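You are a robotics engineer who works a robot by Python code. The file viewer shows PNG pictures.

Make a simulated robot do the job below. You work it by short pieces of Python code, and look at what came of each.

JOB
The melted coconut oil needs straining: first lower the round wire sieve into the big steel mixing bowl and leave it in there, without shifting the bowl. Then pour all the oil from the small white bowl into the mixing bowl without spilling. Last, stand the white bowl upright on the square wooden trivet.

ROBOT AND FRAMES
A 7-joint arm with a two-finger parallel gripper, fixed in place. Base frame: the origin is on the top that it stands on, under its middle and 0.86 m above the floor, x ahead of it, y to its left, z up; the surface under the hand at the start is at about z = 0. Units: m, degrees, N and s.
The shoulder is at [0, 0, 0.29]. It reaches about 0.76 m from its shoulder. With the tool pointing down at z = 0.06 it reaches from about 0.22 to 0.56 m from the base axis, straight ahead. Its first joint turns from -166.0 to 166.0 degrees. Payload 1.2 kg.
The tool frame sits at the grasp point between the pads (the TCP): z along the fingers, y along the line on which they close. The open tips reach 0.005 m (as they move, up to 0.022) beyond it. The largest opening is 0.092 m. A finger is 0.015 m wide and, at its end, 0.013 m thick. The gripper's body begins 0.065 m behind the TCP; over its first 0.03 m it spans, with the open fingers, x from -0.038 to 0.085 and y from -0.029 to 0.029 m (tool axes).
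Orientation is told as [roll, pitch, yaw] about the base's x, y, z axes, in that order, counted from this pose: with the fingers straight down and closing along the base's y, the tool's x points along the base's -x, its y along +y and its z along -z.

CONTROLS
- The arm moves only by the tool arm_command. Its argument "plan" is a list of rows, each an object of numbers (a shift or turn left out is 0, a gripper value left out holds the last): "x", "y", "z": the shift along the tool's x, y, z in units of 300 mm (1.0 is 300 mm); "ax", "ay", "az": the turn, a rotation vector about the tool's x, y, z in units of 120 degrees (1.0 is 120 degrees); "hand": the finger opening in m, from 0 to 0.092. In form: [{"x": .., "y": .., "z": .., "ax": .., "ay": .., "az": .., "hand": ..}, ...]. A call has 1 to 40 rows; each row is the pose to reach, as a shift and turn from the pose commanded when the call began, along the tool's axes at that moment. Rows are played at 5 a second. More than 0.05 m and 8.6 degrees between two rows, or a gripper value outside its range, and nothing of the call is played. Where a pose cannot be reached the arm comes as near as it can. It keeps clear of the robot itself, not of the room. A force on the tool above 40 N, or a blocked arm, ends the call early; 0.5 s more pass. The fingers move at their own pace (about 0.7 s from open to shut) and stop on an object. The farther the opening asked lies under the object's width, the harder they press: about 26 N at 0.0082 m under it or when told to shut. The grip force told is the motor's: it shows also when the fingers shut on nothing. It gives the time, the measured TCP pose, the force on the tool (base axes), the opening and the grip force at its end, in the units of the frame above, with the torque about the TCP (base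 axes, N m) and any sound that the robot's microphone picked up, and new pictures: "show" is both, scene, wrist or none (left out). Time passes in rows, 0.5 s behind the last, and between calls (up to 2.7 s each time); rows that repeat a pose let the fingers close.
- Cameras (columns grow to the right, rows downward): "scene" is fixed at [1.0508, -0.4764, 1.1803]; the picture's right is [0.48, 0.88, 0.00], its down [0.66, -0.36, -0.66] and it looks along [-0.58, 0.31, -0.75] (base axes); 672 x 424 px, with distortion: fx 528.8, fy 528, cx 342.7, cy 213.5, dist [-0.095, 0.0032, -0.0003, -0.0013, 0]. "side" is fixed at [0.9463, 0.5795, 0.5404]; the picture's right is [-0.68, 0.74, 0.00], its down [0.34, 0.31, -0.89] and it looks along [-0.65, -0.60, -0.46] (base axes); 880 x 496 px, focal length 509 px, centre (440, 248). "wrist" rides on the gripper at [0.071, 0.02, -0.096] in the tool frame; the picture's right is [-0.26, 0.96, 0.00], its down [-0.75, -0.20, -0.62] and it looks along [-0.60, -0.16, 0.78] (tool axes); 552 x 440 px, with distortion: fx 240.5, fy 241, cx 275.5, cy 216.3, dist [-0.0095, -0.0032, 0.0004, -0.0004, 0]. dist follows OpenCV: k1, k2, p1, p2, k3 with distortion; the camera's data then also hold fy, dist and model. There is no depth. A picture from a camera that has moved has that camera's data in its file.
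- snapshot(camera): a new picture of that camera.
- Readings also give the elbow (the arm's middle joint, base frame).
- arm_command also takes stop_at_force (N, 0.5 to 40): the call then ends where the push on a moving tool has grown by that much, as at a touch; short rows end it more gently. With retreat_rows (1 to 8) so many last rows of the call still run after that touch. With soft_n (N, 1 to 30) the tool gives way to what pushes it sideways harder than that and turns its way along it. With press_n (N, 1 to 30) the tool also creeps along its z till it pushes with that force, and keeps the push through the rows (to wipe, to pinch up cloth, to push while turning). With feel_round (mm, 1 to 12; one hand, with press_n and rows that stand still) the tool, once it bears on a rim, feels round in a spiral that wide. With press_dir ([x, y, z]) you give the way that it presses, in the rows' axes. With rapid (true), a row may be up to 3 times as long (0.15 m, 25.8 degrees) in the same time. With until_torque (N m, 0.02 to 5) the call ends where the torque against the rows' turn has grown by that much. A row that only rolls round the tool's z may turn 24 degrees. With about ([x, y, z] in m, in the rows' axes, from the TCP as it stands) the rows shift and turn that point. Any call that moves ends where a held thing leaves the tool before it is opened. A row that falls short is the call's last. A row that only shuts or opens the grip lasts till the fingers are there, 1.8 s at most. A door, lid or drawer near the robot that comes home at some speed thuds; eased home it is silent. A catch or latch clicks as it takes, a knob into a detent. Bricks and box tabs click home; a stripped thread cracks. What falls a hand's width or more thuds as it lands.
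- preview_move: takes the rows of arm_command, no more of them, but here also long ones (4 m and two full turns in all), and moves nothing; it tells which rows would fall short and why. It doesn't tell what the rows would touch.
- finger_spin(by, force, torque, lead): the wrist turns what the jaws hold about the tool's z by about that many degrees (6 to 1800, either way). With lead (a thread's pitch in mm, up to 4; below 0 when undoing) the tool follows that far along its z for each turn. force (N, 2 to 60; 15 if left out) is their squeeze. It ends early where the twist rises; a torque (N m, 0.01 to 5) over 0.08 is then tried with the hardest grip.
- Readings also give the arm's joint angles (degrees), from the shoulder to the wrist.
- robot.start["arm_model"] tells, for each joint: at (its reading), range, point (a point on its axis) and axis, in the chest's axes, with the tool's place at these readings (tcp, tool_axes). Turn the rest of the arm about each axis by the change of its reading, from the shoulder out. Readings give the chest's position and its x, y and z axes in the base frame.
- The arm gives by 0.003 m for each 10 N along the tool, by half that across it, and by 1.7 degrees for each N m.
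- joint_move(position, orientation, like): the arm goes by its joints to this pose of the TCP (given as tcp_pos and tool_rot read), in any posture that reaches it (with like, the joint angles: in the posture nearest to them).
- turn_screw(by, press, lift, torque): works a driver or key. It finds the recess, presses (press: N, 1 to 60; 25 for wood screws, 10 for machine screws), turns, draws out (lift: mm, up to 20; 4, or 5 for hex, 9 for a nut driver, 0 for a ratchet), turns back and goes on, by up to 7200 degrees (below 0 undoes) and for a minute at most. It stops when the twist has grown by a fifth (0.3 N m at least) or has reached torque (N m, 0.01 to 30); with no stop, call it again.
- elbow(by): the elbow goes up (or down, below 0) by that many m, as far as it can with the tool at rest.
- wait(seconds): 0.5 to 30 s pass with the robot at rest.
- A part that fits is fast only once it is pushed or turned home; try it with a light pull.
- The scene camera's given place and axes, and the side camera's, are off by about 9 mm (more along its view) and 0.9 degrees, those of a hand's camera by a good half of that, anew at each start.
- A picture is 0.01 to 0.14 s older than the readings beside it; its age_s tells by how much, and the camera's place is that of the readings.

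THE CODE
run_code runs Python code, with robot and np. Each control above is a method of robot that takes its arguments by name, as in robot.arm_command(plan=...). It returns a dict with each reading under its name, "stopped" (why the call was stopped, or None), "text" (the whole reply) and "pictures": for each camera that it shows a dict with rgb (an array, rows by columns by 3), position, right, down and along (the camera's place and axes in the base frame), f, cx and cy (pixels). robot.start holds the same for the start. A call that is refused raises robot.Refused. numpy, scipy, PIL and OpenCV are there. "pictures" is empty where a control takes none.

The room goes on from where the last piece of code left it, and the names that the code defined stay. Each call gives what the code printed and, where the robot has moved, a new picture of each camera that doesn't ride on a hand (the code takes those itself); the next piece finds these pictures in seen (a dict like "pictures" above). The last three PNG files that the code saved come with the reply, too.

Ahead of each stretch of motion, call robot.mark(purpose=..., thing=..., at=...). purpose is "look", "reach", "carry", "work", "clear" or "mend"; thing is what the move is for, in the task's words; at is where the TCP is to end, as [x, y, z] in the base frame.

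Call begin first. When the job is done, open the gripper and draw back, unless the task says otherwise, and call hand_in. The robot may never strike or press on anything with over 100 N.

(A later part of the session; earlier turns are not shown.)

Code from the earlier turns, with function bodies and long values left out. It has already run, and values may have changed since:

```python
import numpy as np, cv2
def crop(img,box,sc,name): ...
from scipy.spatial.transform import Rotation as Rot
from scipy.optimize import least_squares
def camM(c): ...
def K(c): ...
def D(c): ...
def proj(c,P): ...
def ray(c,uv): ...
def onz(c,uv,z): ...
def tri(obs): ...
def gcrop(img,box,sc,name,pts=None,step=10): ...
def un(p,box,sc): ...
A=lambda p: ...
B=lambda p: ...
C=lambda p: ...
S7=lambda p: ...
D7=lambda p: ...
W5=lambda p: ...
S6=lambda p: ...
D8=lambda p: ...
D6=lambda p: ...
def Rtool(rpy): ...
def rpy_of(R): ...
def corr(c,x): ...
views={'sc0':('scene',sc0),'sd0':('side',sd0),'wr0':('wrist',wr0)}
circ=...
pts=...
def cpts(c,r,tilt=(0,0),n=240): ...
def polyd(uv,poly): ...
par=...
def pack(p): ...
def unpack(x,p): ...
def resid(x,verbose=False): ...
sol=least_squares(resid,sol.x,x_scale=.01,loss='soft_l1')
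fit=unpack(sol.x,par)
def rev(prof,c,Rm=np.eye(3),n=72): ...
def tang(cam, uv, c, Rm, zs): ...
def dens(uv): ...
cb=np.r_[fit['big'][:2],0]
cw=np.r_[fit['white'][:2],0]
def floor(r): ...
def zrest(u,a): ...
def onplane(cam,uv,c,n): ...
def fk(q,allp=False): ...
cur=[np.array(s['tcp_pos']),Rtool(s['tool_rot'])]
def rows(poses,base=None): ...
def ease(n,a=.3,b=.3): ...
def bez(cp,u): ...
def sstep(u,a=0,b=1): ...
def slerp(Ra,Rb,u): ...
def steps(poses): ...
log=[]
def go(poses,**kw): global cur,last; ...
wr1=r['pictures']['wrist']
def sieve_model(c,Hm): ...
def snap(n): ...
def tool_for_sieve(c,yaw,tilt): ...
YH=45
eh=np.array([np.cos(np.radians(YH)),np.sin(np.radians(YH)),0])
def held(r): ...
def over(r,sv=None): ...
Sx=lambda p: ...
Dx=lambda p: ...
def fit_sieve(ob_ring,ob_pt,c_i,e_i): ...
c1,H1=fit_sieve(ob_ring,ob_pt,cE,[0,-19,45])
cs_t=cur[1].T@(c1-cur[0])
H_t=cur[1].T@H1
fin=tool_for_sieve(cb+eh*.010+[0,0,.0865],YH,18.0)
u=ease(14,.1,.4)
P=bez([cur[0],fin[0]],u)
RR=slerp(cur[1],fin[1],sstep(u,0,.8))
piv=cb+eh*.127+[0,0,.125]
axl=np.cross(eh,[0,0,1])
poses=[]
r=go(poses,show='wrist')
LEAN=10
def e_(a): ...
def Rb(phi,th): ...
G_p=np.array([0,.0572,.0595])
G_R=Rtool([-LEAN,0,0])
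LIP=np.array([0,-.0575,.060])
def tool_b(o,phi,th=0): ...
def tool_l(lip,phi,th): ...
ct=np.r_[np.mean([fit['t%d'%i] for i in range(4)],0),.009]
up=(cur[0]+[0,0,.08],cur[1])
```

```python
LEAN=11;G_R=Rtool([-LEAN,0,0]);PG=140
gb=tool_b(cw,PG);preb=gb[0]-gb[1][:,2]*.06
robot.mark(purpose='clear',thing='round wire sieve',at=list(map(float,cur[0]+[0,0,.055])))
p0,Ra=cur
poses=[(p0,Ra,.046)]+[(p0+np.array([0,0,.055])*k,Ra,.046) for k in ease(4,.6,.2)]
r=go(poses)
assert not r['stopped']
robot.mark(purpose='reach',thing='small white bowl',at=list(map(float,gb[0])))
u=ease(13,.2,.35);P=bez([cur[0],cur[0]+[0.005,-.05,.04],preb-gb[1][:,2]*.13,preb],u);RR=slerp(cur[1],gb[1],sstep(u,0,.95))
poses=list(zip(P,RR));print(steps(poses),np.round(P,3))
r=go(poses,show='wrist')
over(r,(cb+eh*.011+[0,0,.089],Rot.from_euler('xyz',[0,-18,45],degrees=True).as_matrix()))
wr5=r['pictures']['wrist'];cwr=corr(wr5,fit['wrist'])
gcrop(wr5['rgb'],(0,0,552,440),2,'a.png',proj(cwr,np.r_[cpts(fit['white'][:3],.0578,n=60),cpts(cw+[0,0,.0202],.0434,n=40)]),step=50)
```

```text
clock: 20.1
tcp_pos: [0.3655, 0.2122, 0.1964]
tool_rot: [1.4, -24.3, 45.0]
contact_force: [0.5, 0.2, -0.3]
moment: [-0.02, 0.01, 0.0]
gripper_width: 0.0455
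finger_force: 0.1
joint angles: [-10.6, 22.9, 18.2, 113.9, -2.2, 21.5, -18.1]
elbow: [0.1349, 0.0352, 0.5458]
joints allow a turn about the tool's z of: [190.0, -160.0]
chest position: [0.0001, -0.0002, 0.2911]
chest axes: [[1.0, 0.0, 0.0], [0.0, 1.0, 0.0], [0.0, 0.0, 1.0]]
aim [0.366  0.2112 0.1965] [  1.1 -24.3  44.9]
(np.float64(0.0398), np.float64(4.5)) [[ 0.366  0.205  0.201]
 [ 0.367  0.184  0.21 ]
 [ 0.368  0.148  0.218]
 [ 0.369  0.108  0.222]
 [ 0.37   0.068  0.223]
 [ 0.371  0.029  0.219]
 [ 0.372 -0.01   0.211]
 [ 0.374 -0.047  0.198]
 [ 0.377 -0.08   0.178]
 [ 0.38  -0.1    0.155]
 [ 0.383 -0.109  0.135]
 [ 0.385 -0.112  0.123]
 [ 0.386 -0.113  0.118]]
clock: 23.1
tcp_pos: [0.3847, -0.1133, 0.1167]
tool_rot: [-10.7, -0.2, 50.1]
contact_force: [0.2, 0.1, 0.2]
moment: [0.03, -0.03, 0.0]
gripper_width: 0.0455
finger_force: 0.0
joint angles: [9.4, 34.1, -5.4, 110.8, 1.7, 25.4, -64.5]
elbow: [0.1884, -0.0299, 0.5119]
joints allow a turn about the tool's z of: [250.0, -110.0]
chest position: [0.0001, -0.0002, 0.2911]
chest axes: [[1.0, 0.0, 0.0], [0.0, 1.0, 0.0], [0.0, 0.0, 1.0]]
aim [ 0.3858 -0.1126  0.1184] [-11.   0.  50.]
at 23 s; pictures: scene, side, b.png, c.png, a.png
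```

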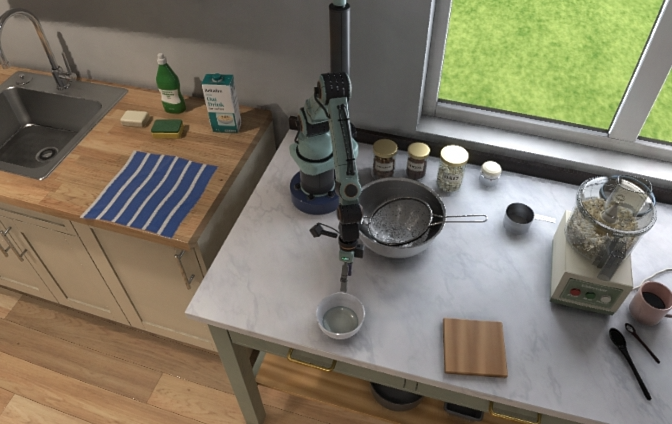

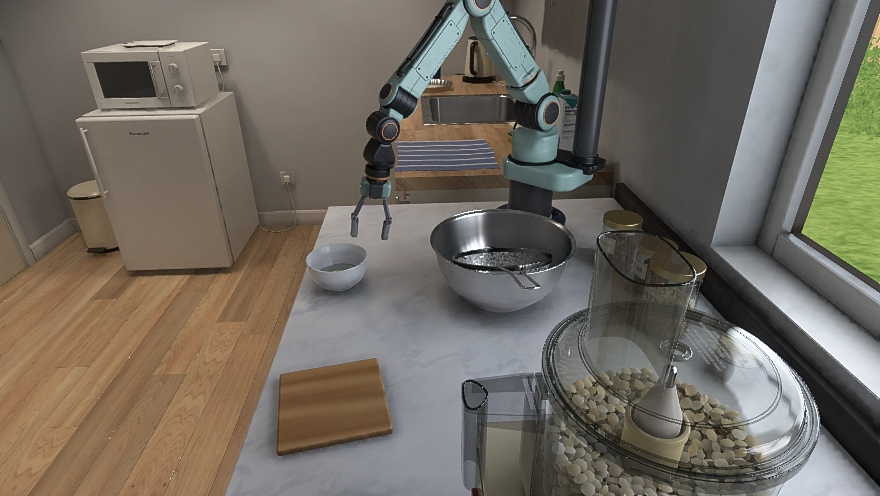

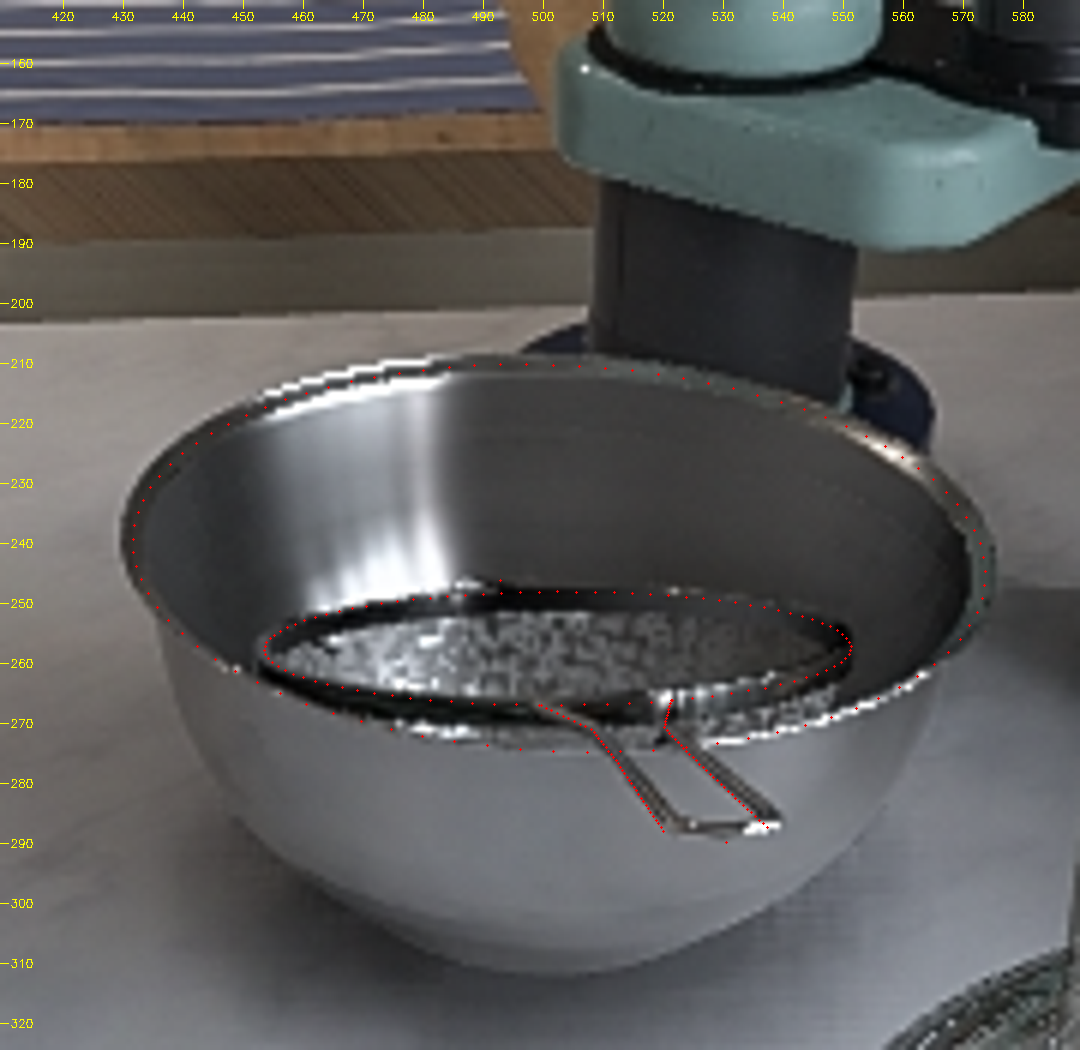

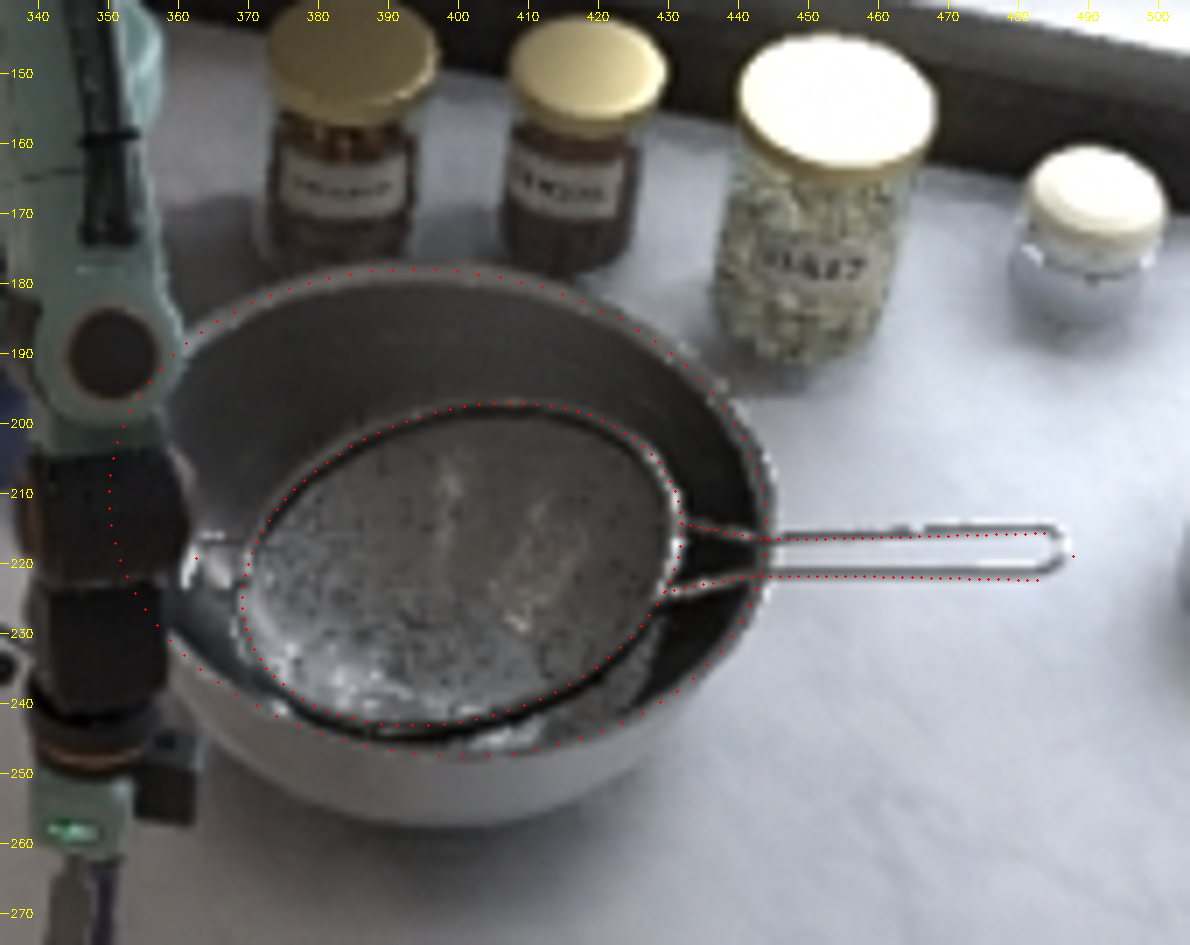

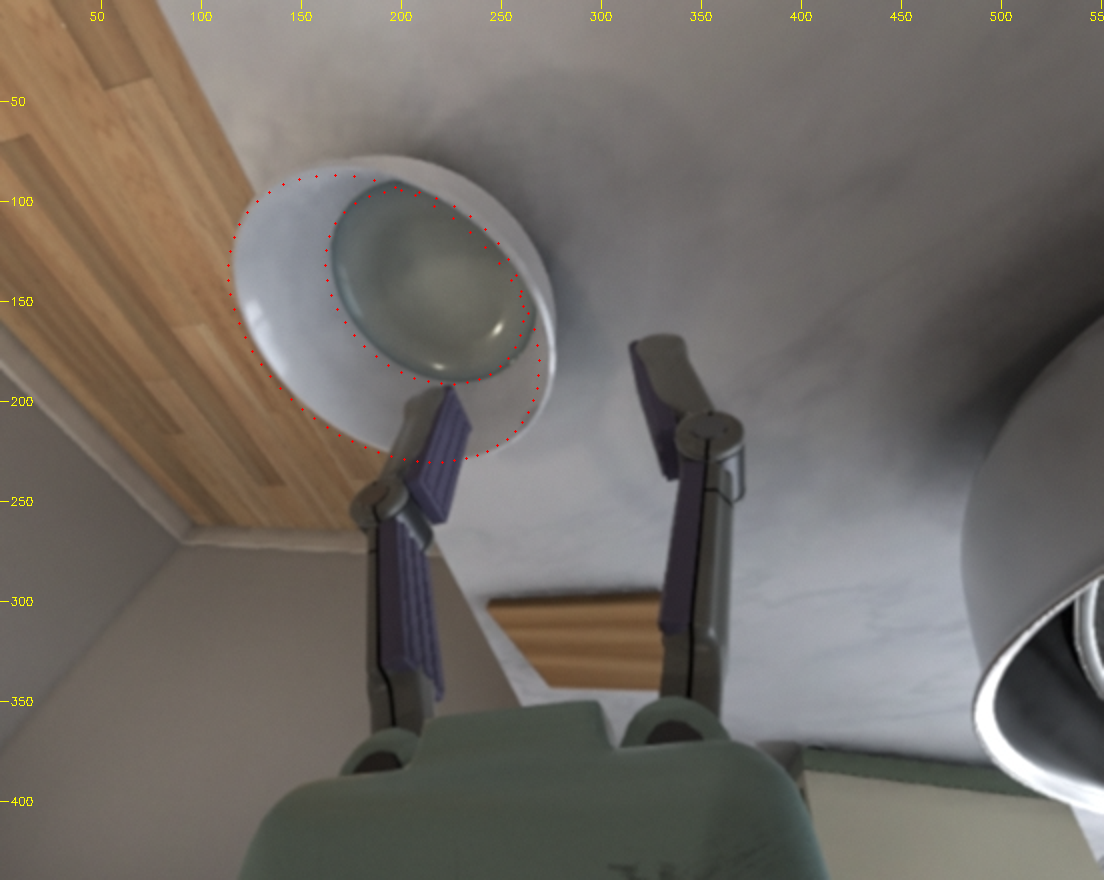

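```python
gcrop(wr5['rgb'],(100,65,370,275),5,'a.png')
c=snap('side');sd5=c;gcrop(c['rgb'],(295,190,415,300),10,'b.png')
c=snap('scene');sc5=c;gcrop(c['rgb'],(300,245,390,345),10,'c.png')
r5=r
```

```text
at 23 s; pictures: a.png, b.png, c.png
```

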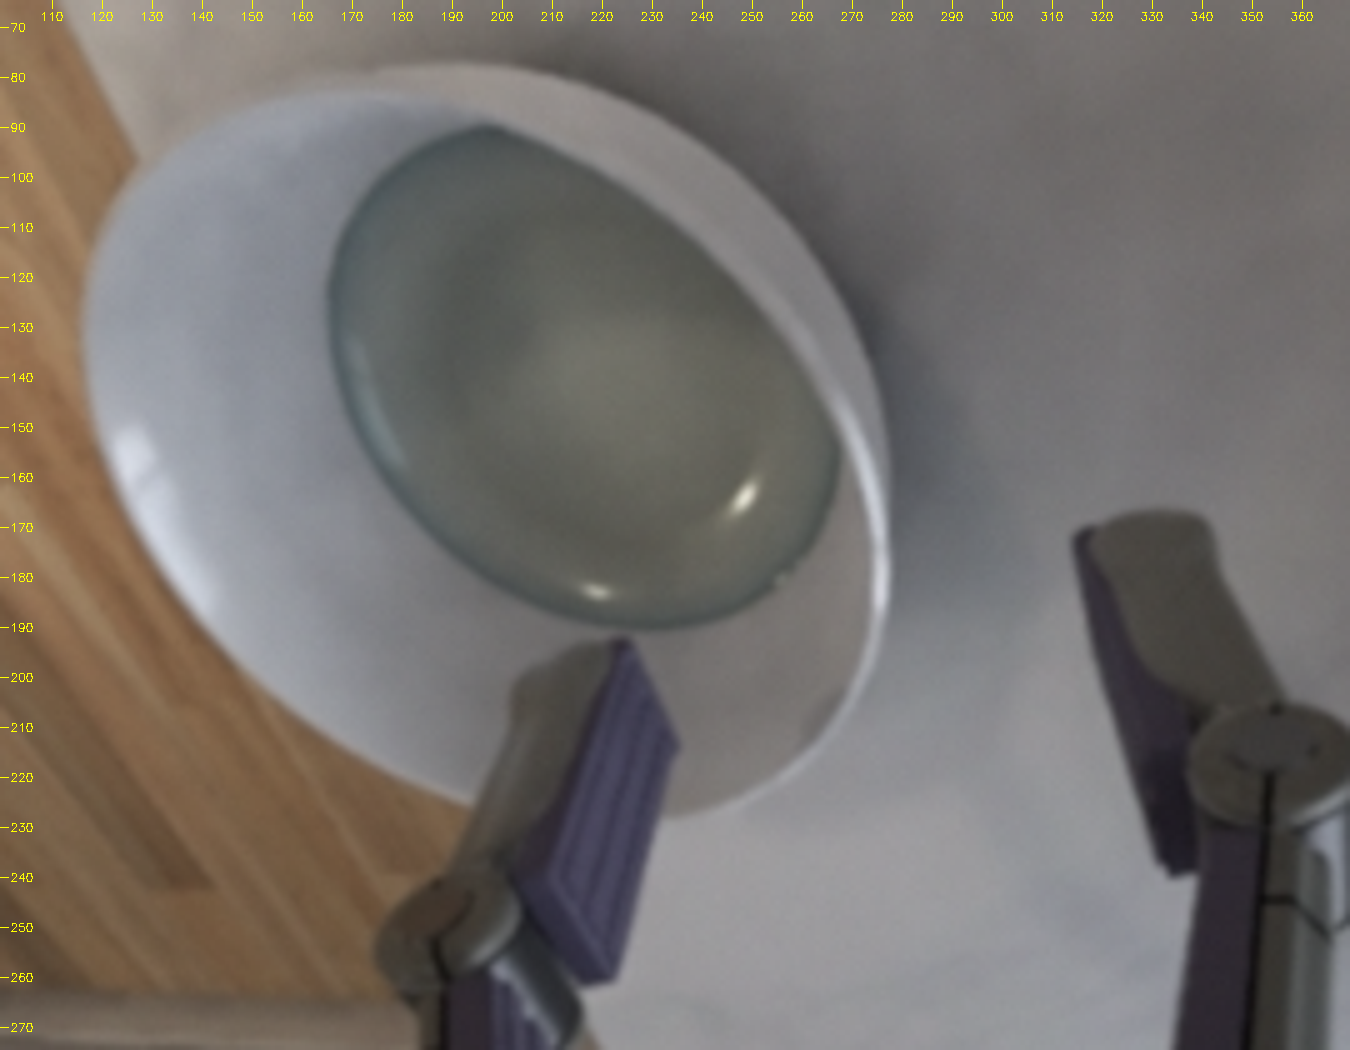

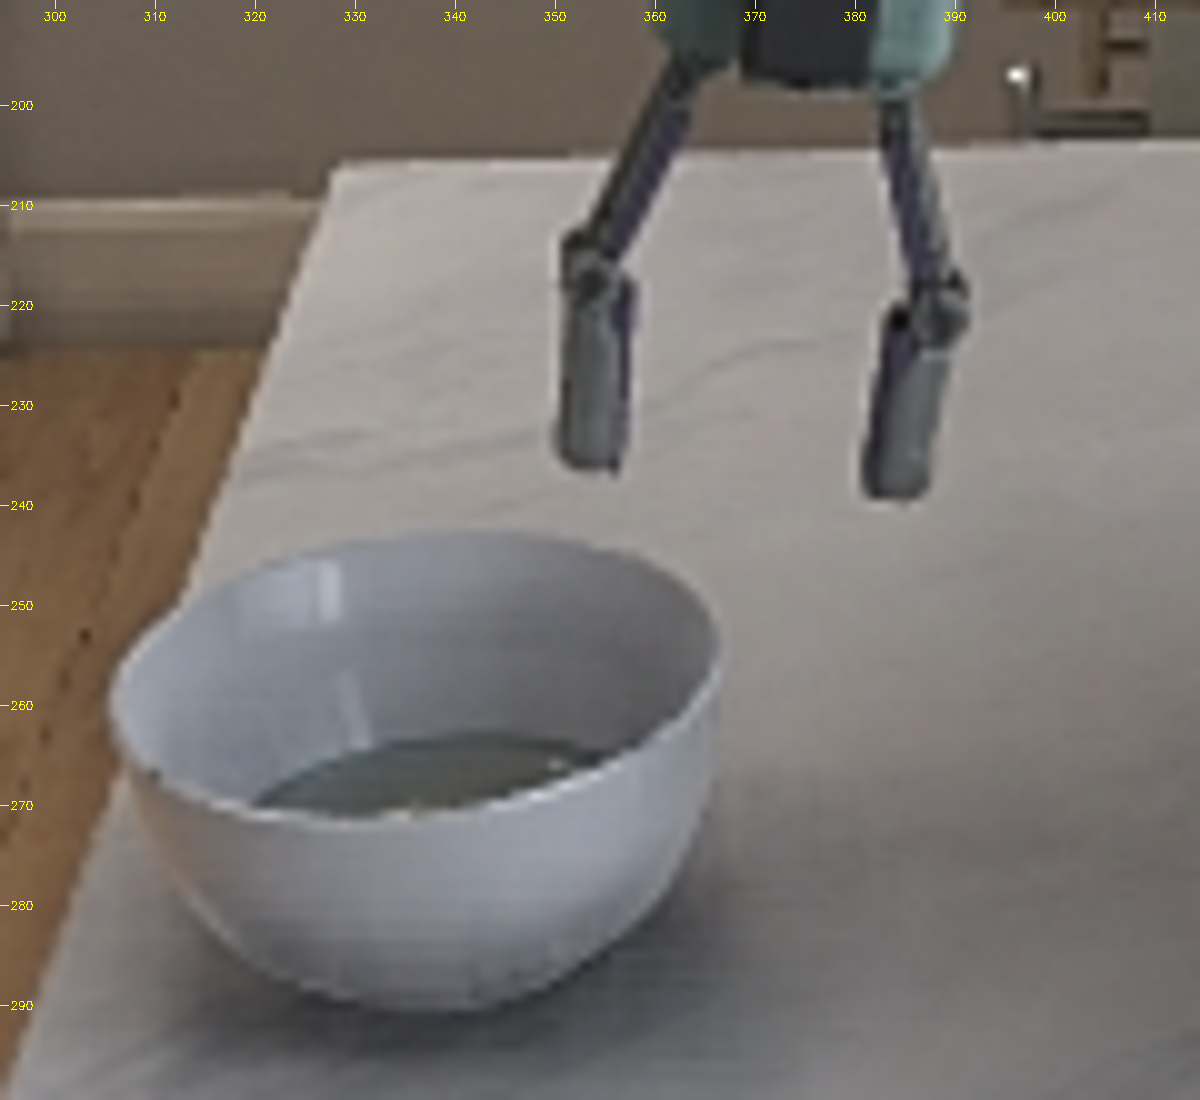

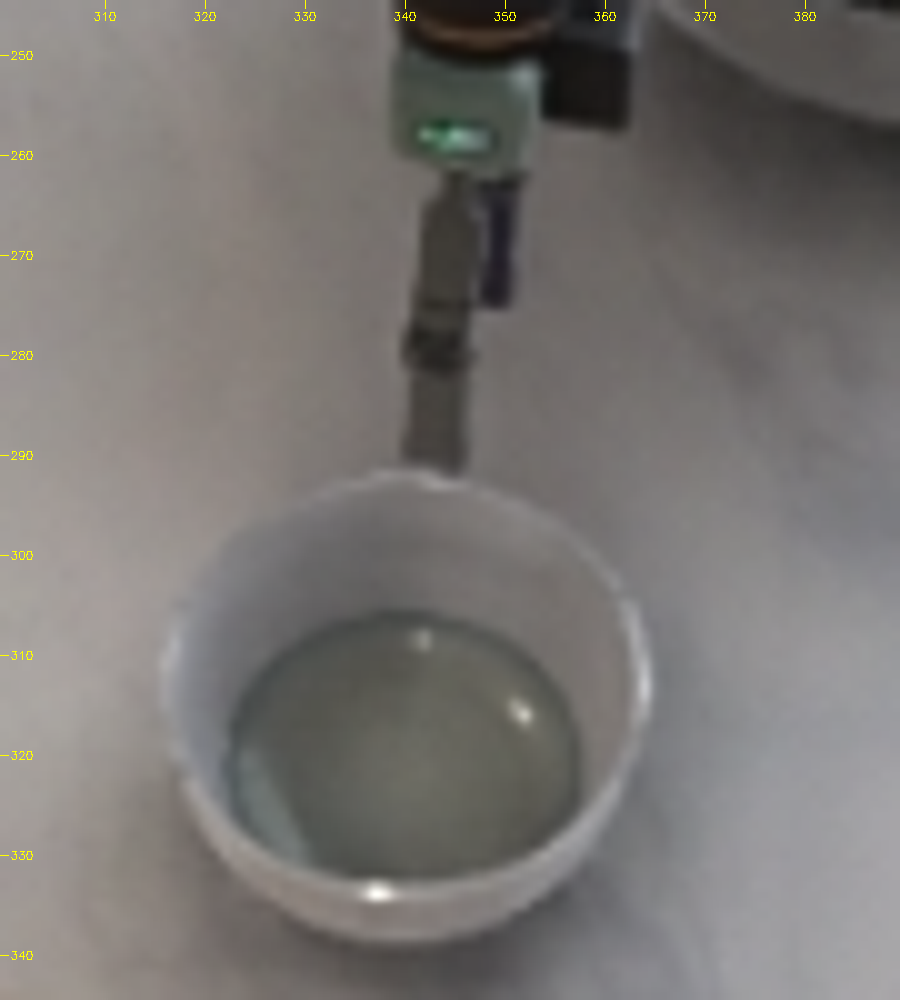

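```python
Wy=lambda p:un(p,(100,65),5);Dy=lambda p:un(p,(295,190),10);Sy=lambda p:un(p,(300,245),10)
views['wr5']=('wrist',wr5);views['wr1']=('wrist',wr1);views['wr4']=('wrist',log[3]['pictures']['wrist'])
circ['white']['wr5']=Wy([(86,330),(100,240),(145,168),(240,110),(370,88),(500,119),(620,178),(740,275),(810,360),(850,420),(874,500),(881,590),(862,680),(810,757),(740,800),(680,814),(460,797),(340,742),(220,643),(135,522),(97,420)])
circ['sieve']['wr1']=C([(85,14),(180,76),(280,120),(390,137),(480,128),(560,94),(620,52),(660,10)])
pts['htip']['wr1']=C((594,483))
pts['t0']['wr4']=C((135,240));pts['t1']['wr4']=C((338,369));pts['t2']['wr4']=C((212,428))
pts['t3']['wr5']=C((487,603));pts['t2']['wr5']=C((549,687))
circ['big']['wr5']=C([(1095,580),(1040,620),(1000,665),(984,712),(1000,755),(1045,787),(1095,804)])
T5=np.array(r5['tcp_pos']);R5=Rtool(r5['tool_rot'])
par['tip']=[.019]
fing=[('wr5',[.0075,-.02275],Wy((630,637))),('wr5',[-.0075,-.02275],Wy((680,745))),('wr5',[.0075,.02275],Wy((1072,532))),('sd0',[-.0075,-.02275],Dy((618,472))),('sd0',[-.0075,.02275],Dy((864,495))),('sc0',[0,.02275],Sy((487,308))),('sc0',[0,-.035],Sy((433,474)))]
def resid2(x,verbose=False):
    p=unpack(x,par);cm={k:corr(c,p[n]) for k,(n,c) in views.items()}
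    e=np.concatenate([(proj(cm[v],T5+R5@np.r_[q,p['tip']])[0]-uv)/(1.5 if v=='wr5' else .5) for v,q,uv in fing])
    if verbose: print(np.round(e,1))
    return np.r_[resid(x),e]
fit_old=dict(fit)
sol2=least_squares(resid2,np.r_[sol.x,.019],x_scale=.01,loss='soft_l1');fit=unpack(sol2.x,par);resid2(sol2.x,True)
print(np.sqrt(np.mean(sol2.fun**2)))
for k in fit: print(k,np.round(fit[k],4))
cams={k:corr(c,fit[n]) for k,(n,c) in views.items()}
print(np.round(polyd(circ['white']['wr5'],proj(cams['wr5'],cpts(fit['white'][:3],fit['white'][3]))),1))
cw=np.r_[fit['white'][:2],0]
zs=np.arange(.02,.06,.005);print(zs)
print(tang(cams['wr5'],dens(Wy([(380,70),(470,63),(560,76),(660,118),(750,185),(820,275),(865,365),(887,460),(890,560)])),cw,np.eye(3),zs))
```

```text
[-1.7  0.3 -1.4  0.6 -2.8  0.7 -0.4  0.2 -1.8  0.2 -1.8  0.8 -0.1  0.3]
0.8952240751445216
scene [-0.0043 -0.0017  0.0181 -0.0124  0.     -0.0031]
side [ 0.0031  0.0033  0.0051  0.0051 -0.0016 -0.0114]
wrist [ 0.0001 -0.0032  0.0098 -0.006  -0.0067  0.0026]
big [0.2639 0.1092 0.1221 0.1264]
white [ 0.4358 -0.1569  0.06    0.0579]
sieve [ 0.16   -0.2587  0.0812  0.0873  0.0402  0.1138]
base [0.047  0.0828]
ring [0.1892 0.0535]
edge [0.4977 0.7864]
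tz [0.0077]
htip [ 0.3575 -0.3837  0.0532]
hL [ 0.2238 -0.3187  0.0707]
hR [ 0.2414 -0.2873  0.0693]
ear [ 0.0666 -0.2005  0.0901]
t0 [0.5463 0.0803]
t1 [0.6262 0.2007]
t2 [0.7497 0.1195]
t3 [ 0.6679 -0.0027]
tip [0.0177]
[-0.1 -1.  -1.   0.1 -0.2  1.1  1.3  0.9  0.2 -1.3 -0.9 -0.6 -0.8 -0.7
  0.1  1.3  0.9  0.3  0.1  0.2  0.3]
[0.02  0.025 0.03  0.035 0.04  0.045 0.05  0.055]
[0.0492 0.0512 0.0531 0.0548 0.0562 0.057  0.0578 0.0586]
at 23 s; pictures: none, as the robot has not moved
```

```python
cw=np.array([.4368,-.1572,0]);G_p=np.array([0,.0574,.0595])
gb=tool_b(cw,PG)
robot.mark(purpose='reach',thing='small white bowl',at=list(map(float,gb[0])))
u=ease(6,.2,.5);P=bez([cur[0],gb[0]],u)
poses=[(p,gb[1],float(.045-.02*x)) for p,x in zip(P,u)]+[(gb[0],gb[1],0.0)]
r=go(poses,show='wrist')
def wover(r,o,Bm,bs=(295,200,415,305),bc=(295,250,395,350)):
    M=cpts([0,0,.06],.0579,n=60)@Bm.T+o
    c=snap('wrist');gcrop(c['rgb'],(0,0,552,440),2,'a.png',proj(corr(c,fit['wrist']),M),step=50)
    c=snap('side');gcrop(c['rgb'],bs,max(2,1100//(bs[2]-bs[0])),'b.png',proj(corr(c,fit['side']),M))
    c=snap('scene');gcrop(c['rgb'],bc,max(2,1000//(bc[2]-bc[0])),'c.png',proj(corr(c,fit['scene']),M))
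wover(r,cw,np.eye(3))
```

```text
clock: 25.4
tcp_pos: [0.3926, -0.1199, 0.0597]
tool_rot: [-10.7, 0.0, 50.1]
contact_force: [0.9, -0.3, 0.0]
moment: [-0.06, 0.01, 0.06]
gripper_width: 0.0049
finger_force: 24.6
joint angles: [10.4, 44.7, -5.5, 107.7, 0.8, 18.2, -64.3]
elbow: [0.2197, -0.0417, 0.4743]
joints allow a turn about the tool's z of: [250.0, -120.0]
chest position: [0.0001, -0.0002, 0.2911]
chest axes: [[1.0, 0.0, 0.0], [0.0, 1.0, 0.0], [0.0, 0.0, 1.0]]
aim [ 0.3928 -0.1203  0.0595] [-11.   0.  50.]
at 25 s; pictures: scene, side, a.png, b.png, c.png
```

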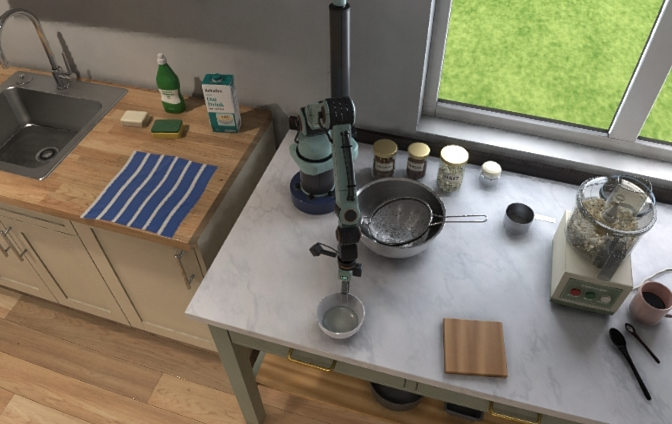

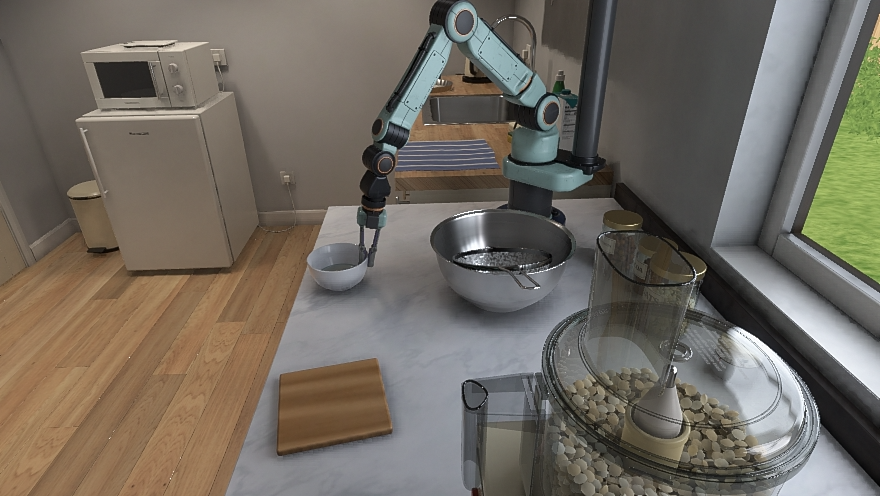

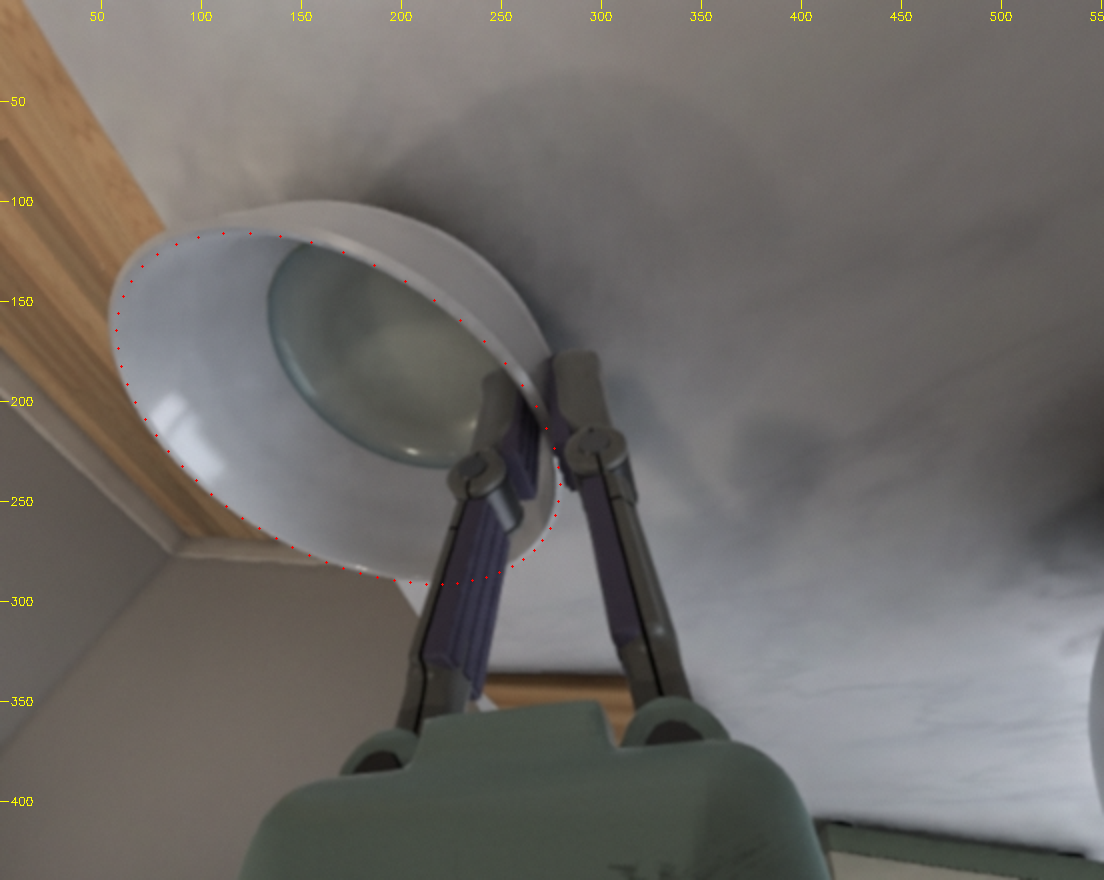

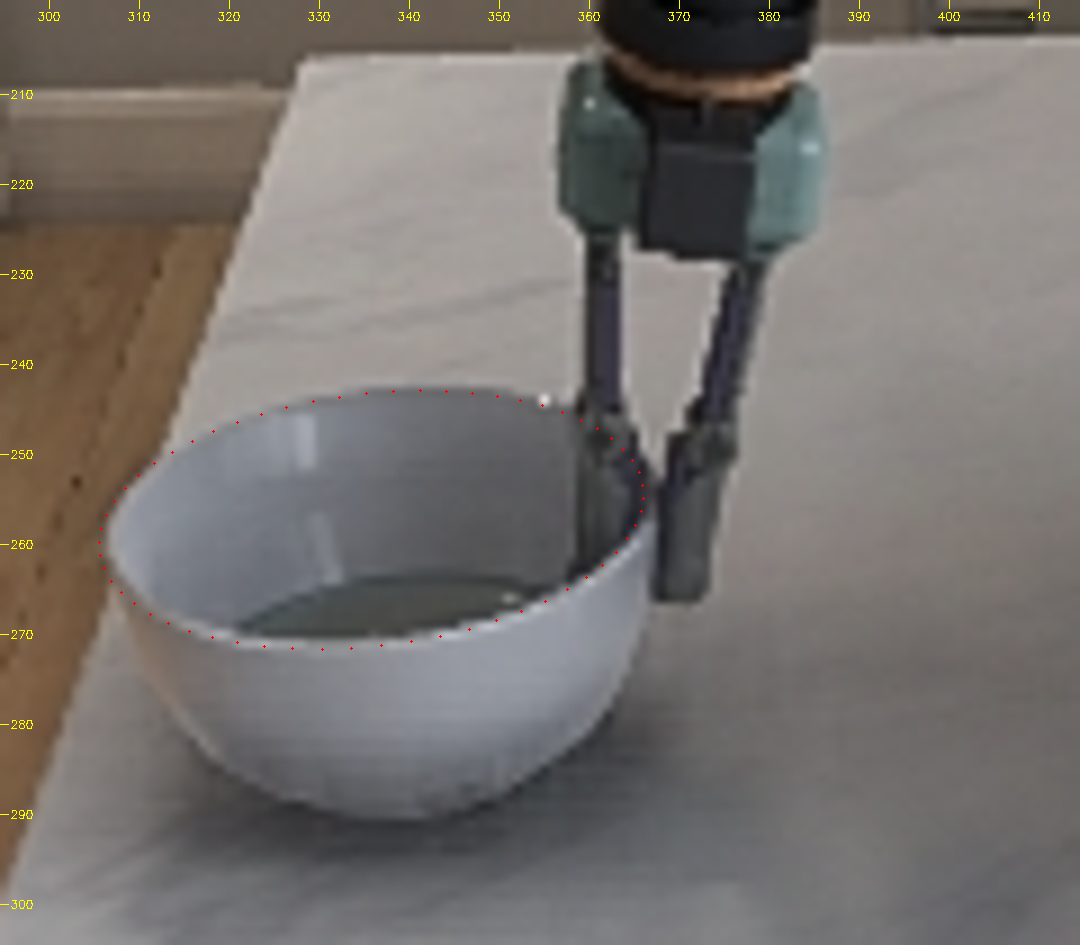

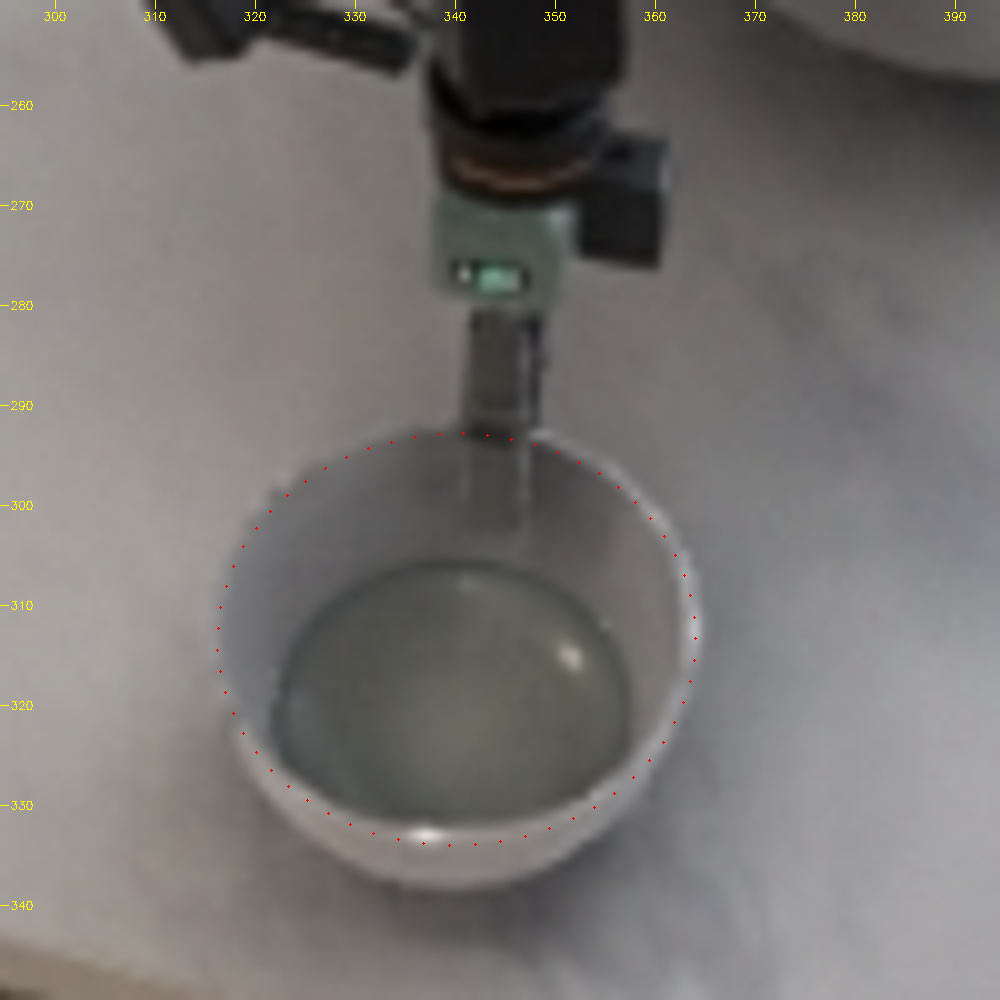

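```python
PP=120;sv=cb+eh*.010
L0=sv+e_(PP)*.012+[0,0,.208]
pp=tool_l(L0,PP,0)
robot.mark(purpose='carry',thing='small white bowl',at=list(map(float,pp[0])))
u=ease(5,.6,.3);P=bez([cur[0],cur[0]+[0,0,.04]],u)
r=go([(p,gb[1]) for p in P],show='wrist')
def bowl_of(r):
    R=Rtool(r['tool_rot']);B_=R@G_R.T;return np.array(r['tcp_pos'])-B_@G_p,B_
wover(r,*bowl_of(r),bs=(285,185,405,300),bc=(295,240,395,350))
```

```text
clock: 27.1
tcp_pos: [0.3923, -0.1192, 0.0981]
tool_rot: [-10.6, 0.0, 50.0]
contact_force: [-1.3, 0.4, -1.8]
moment: [0.09, 0.11, 0.0]
gripper_width: 0.0049
finger_force: 24.4
joint angles: [10.1, 38.2, -5.9, 108.6, 0.8, 23.7, -64.8]
elbow: [0.1973, -0.0407, 0.5011]
joints allow a turn about the tool's z of: [250.0, -110.0]
chest position: [0.0001, -0.0002, 0.2911]
chest axes: [[1.0, 0.0, 0.0], [0.0, 1.0, 0.0], [0.0, 0.0, 1.0]]
aim [ 0.3928 -0.1203  0.0995] [-11.   0.  50.]
at 27 s; pictures: scene, side, a.png, b.png, c.png
```

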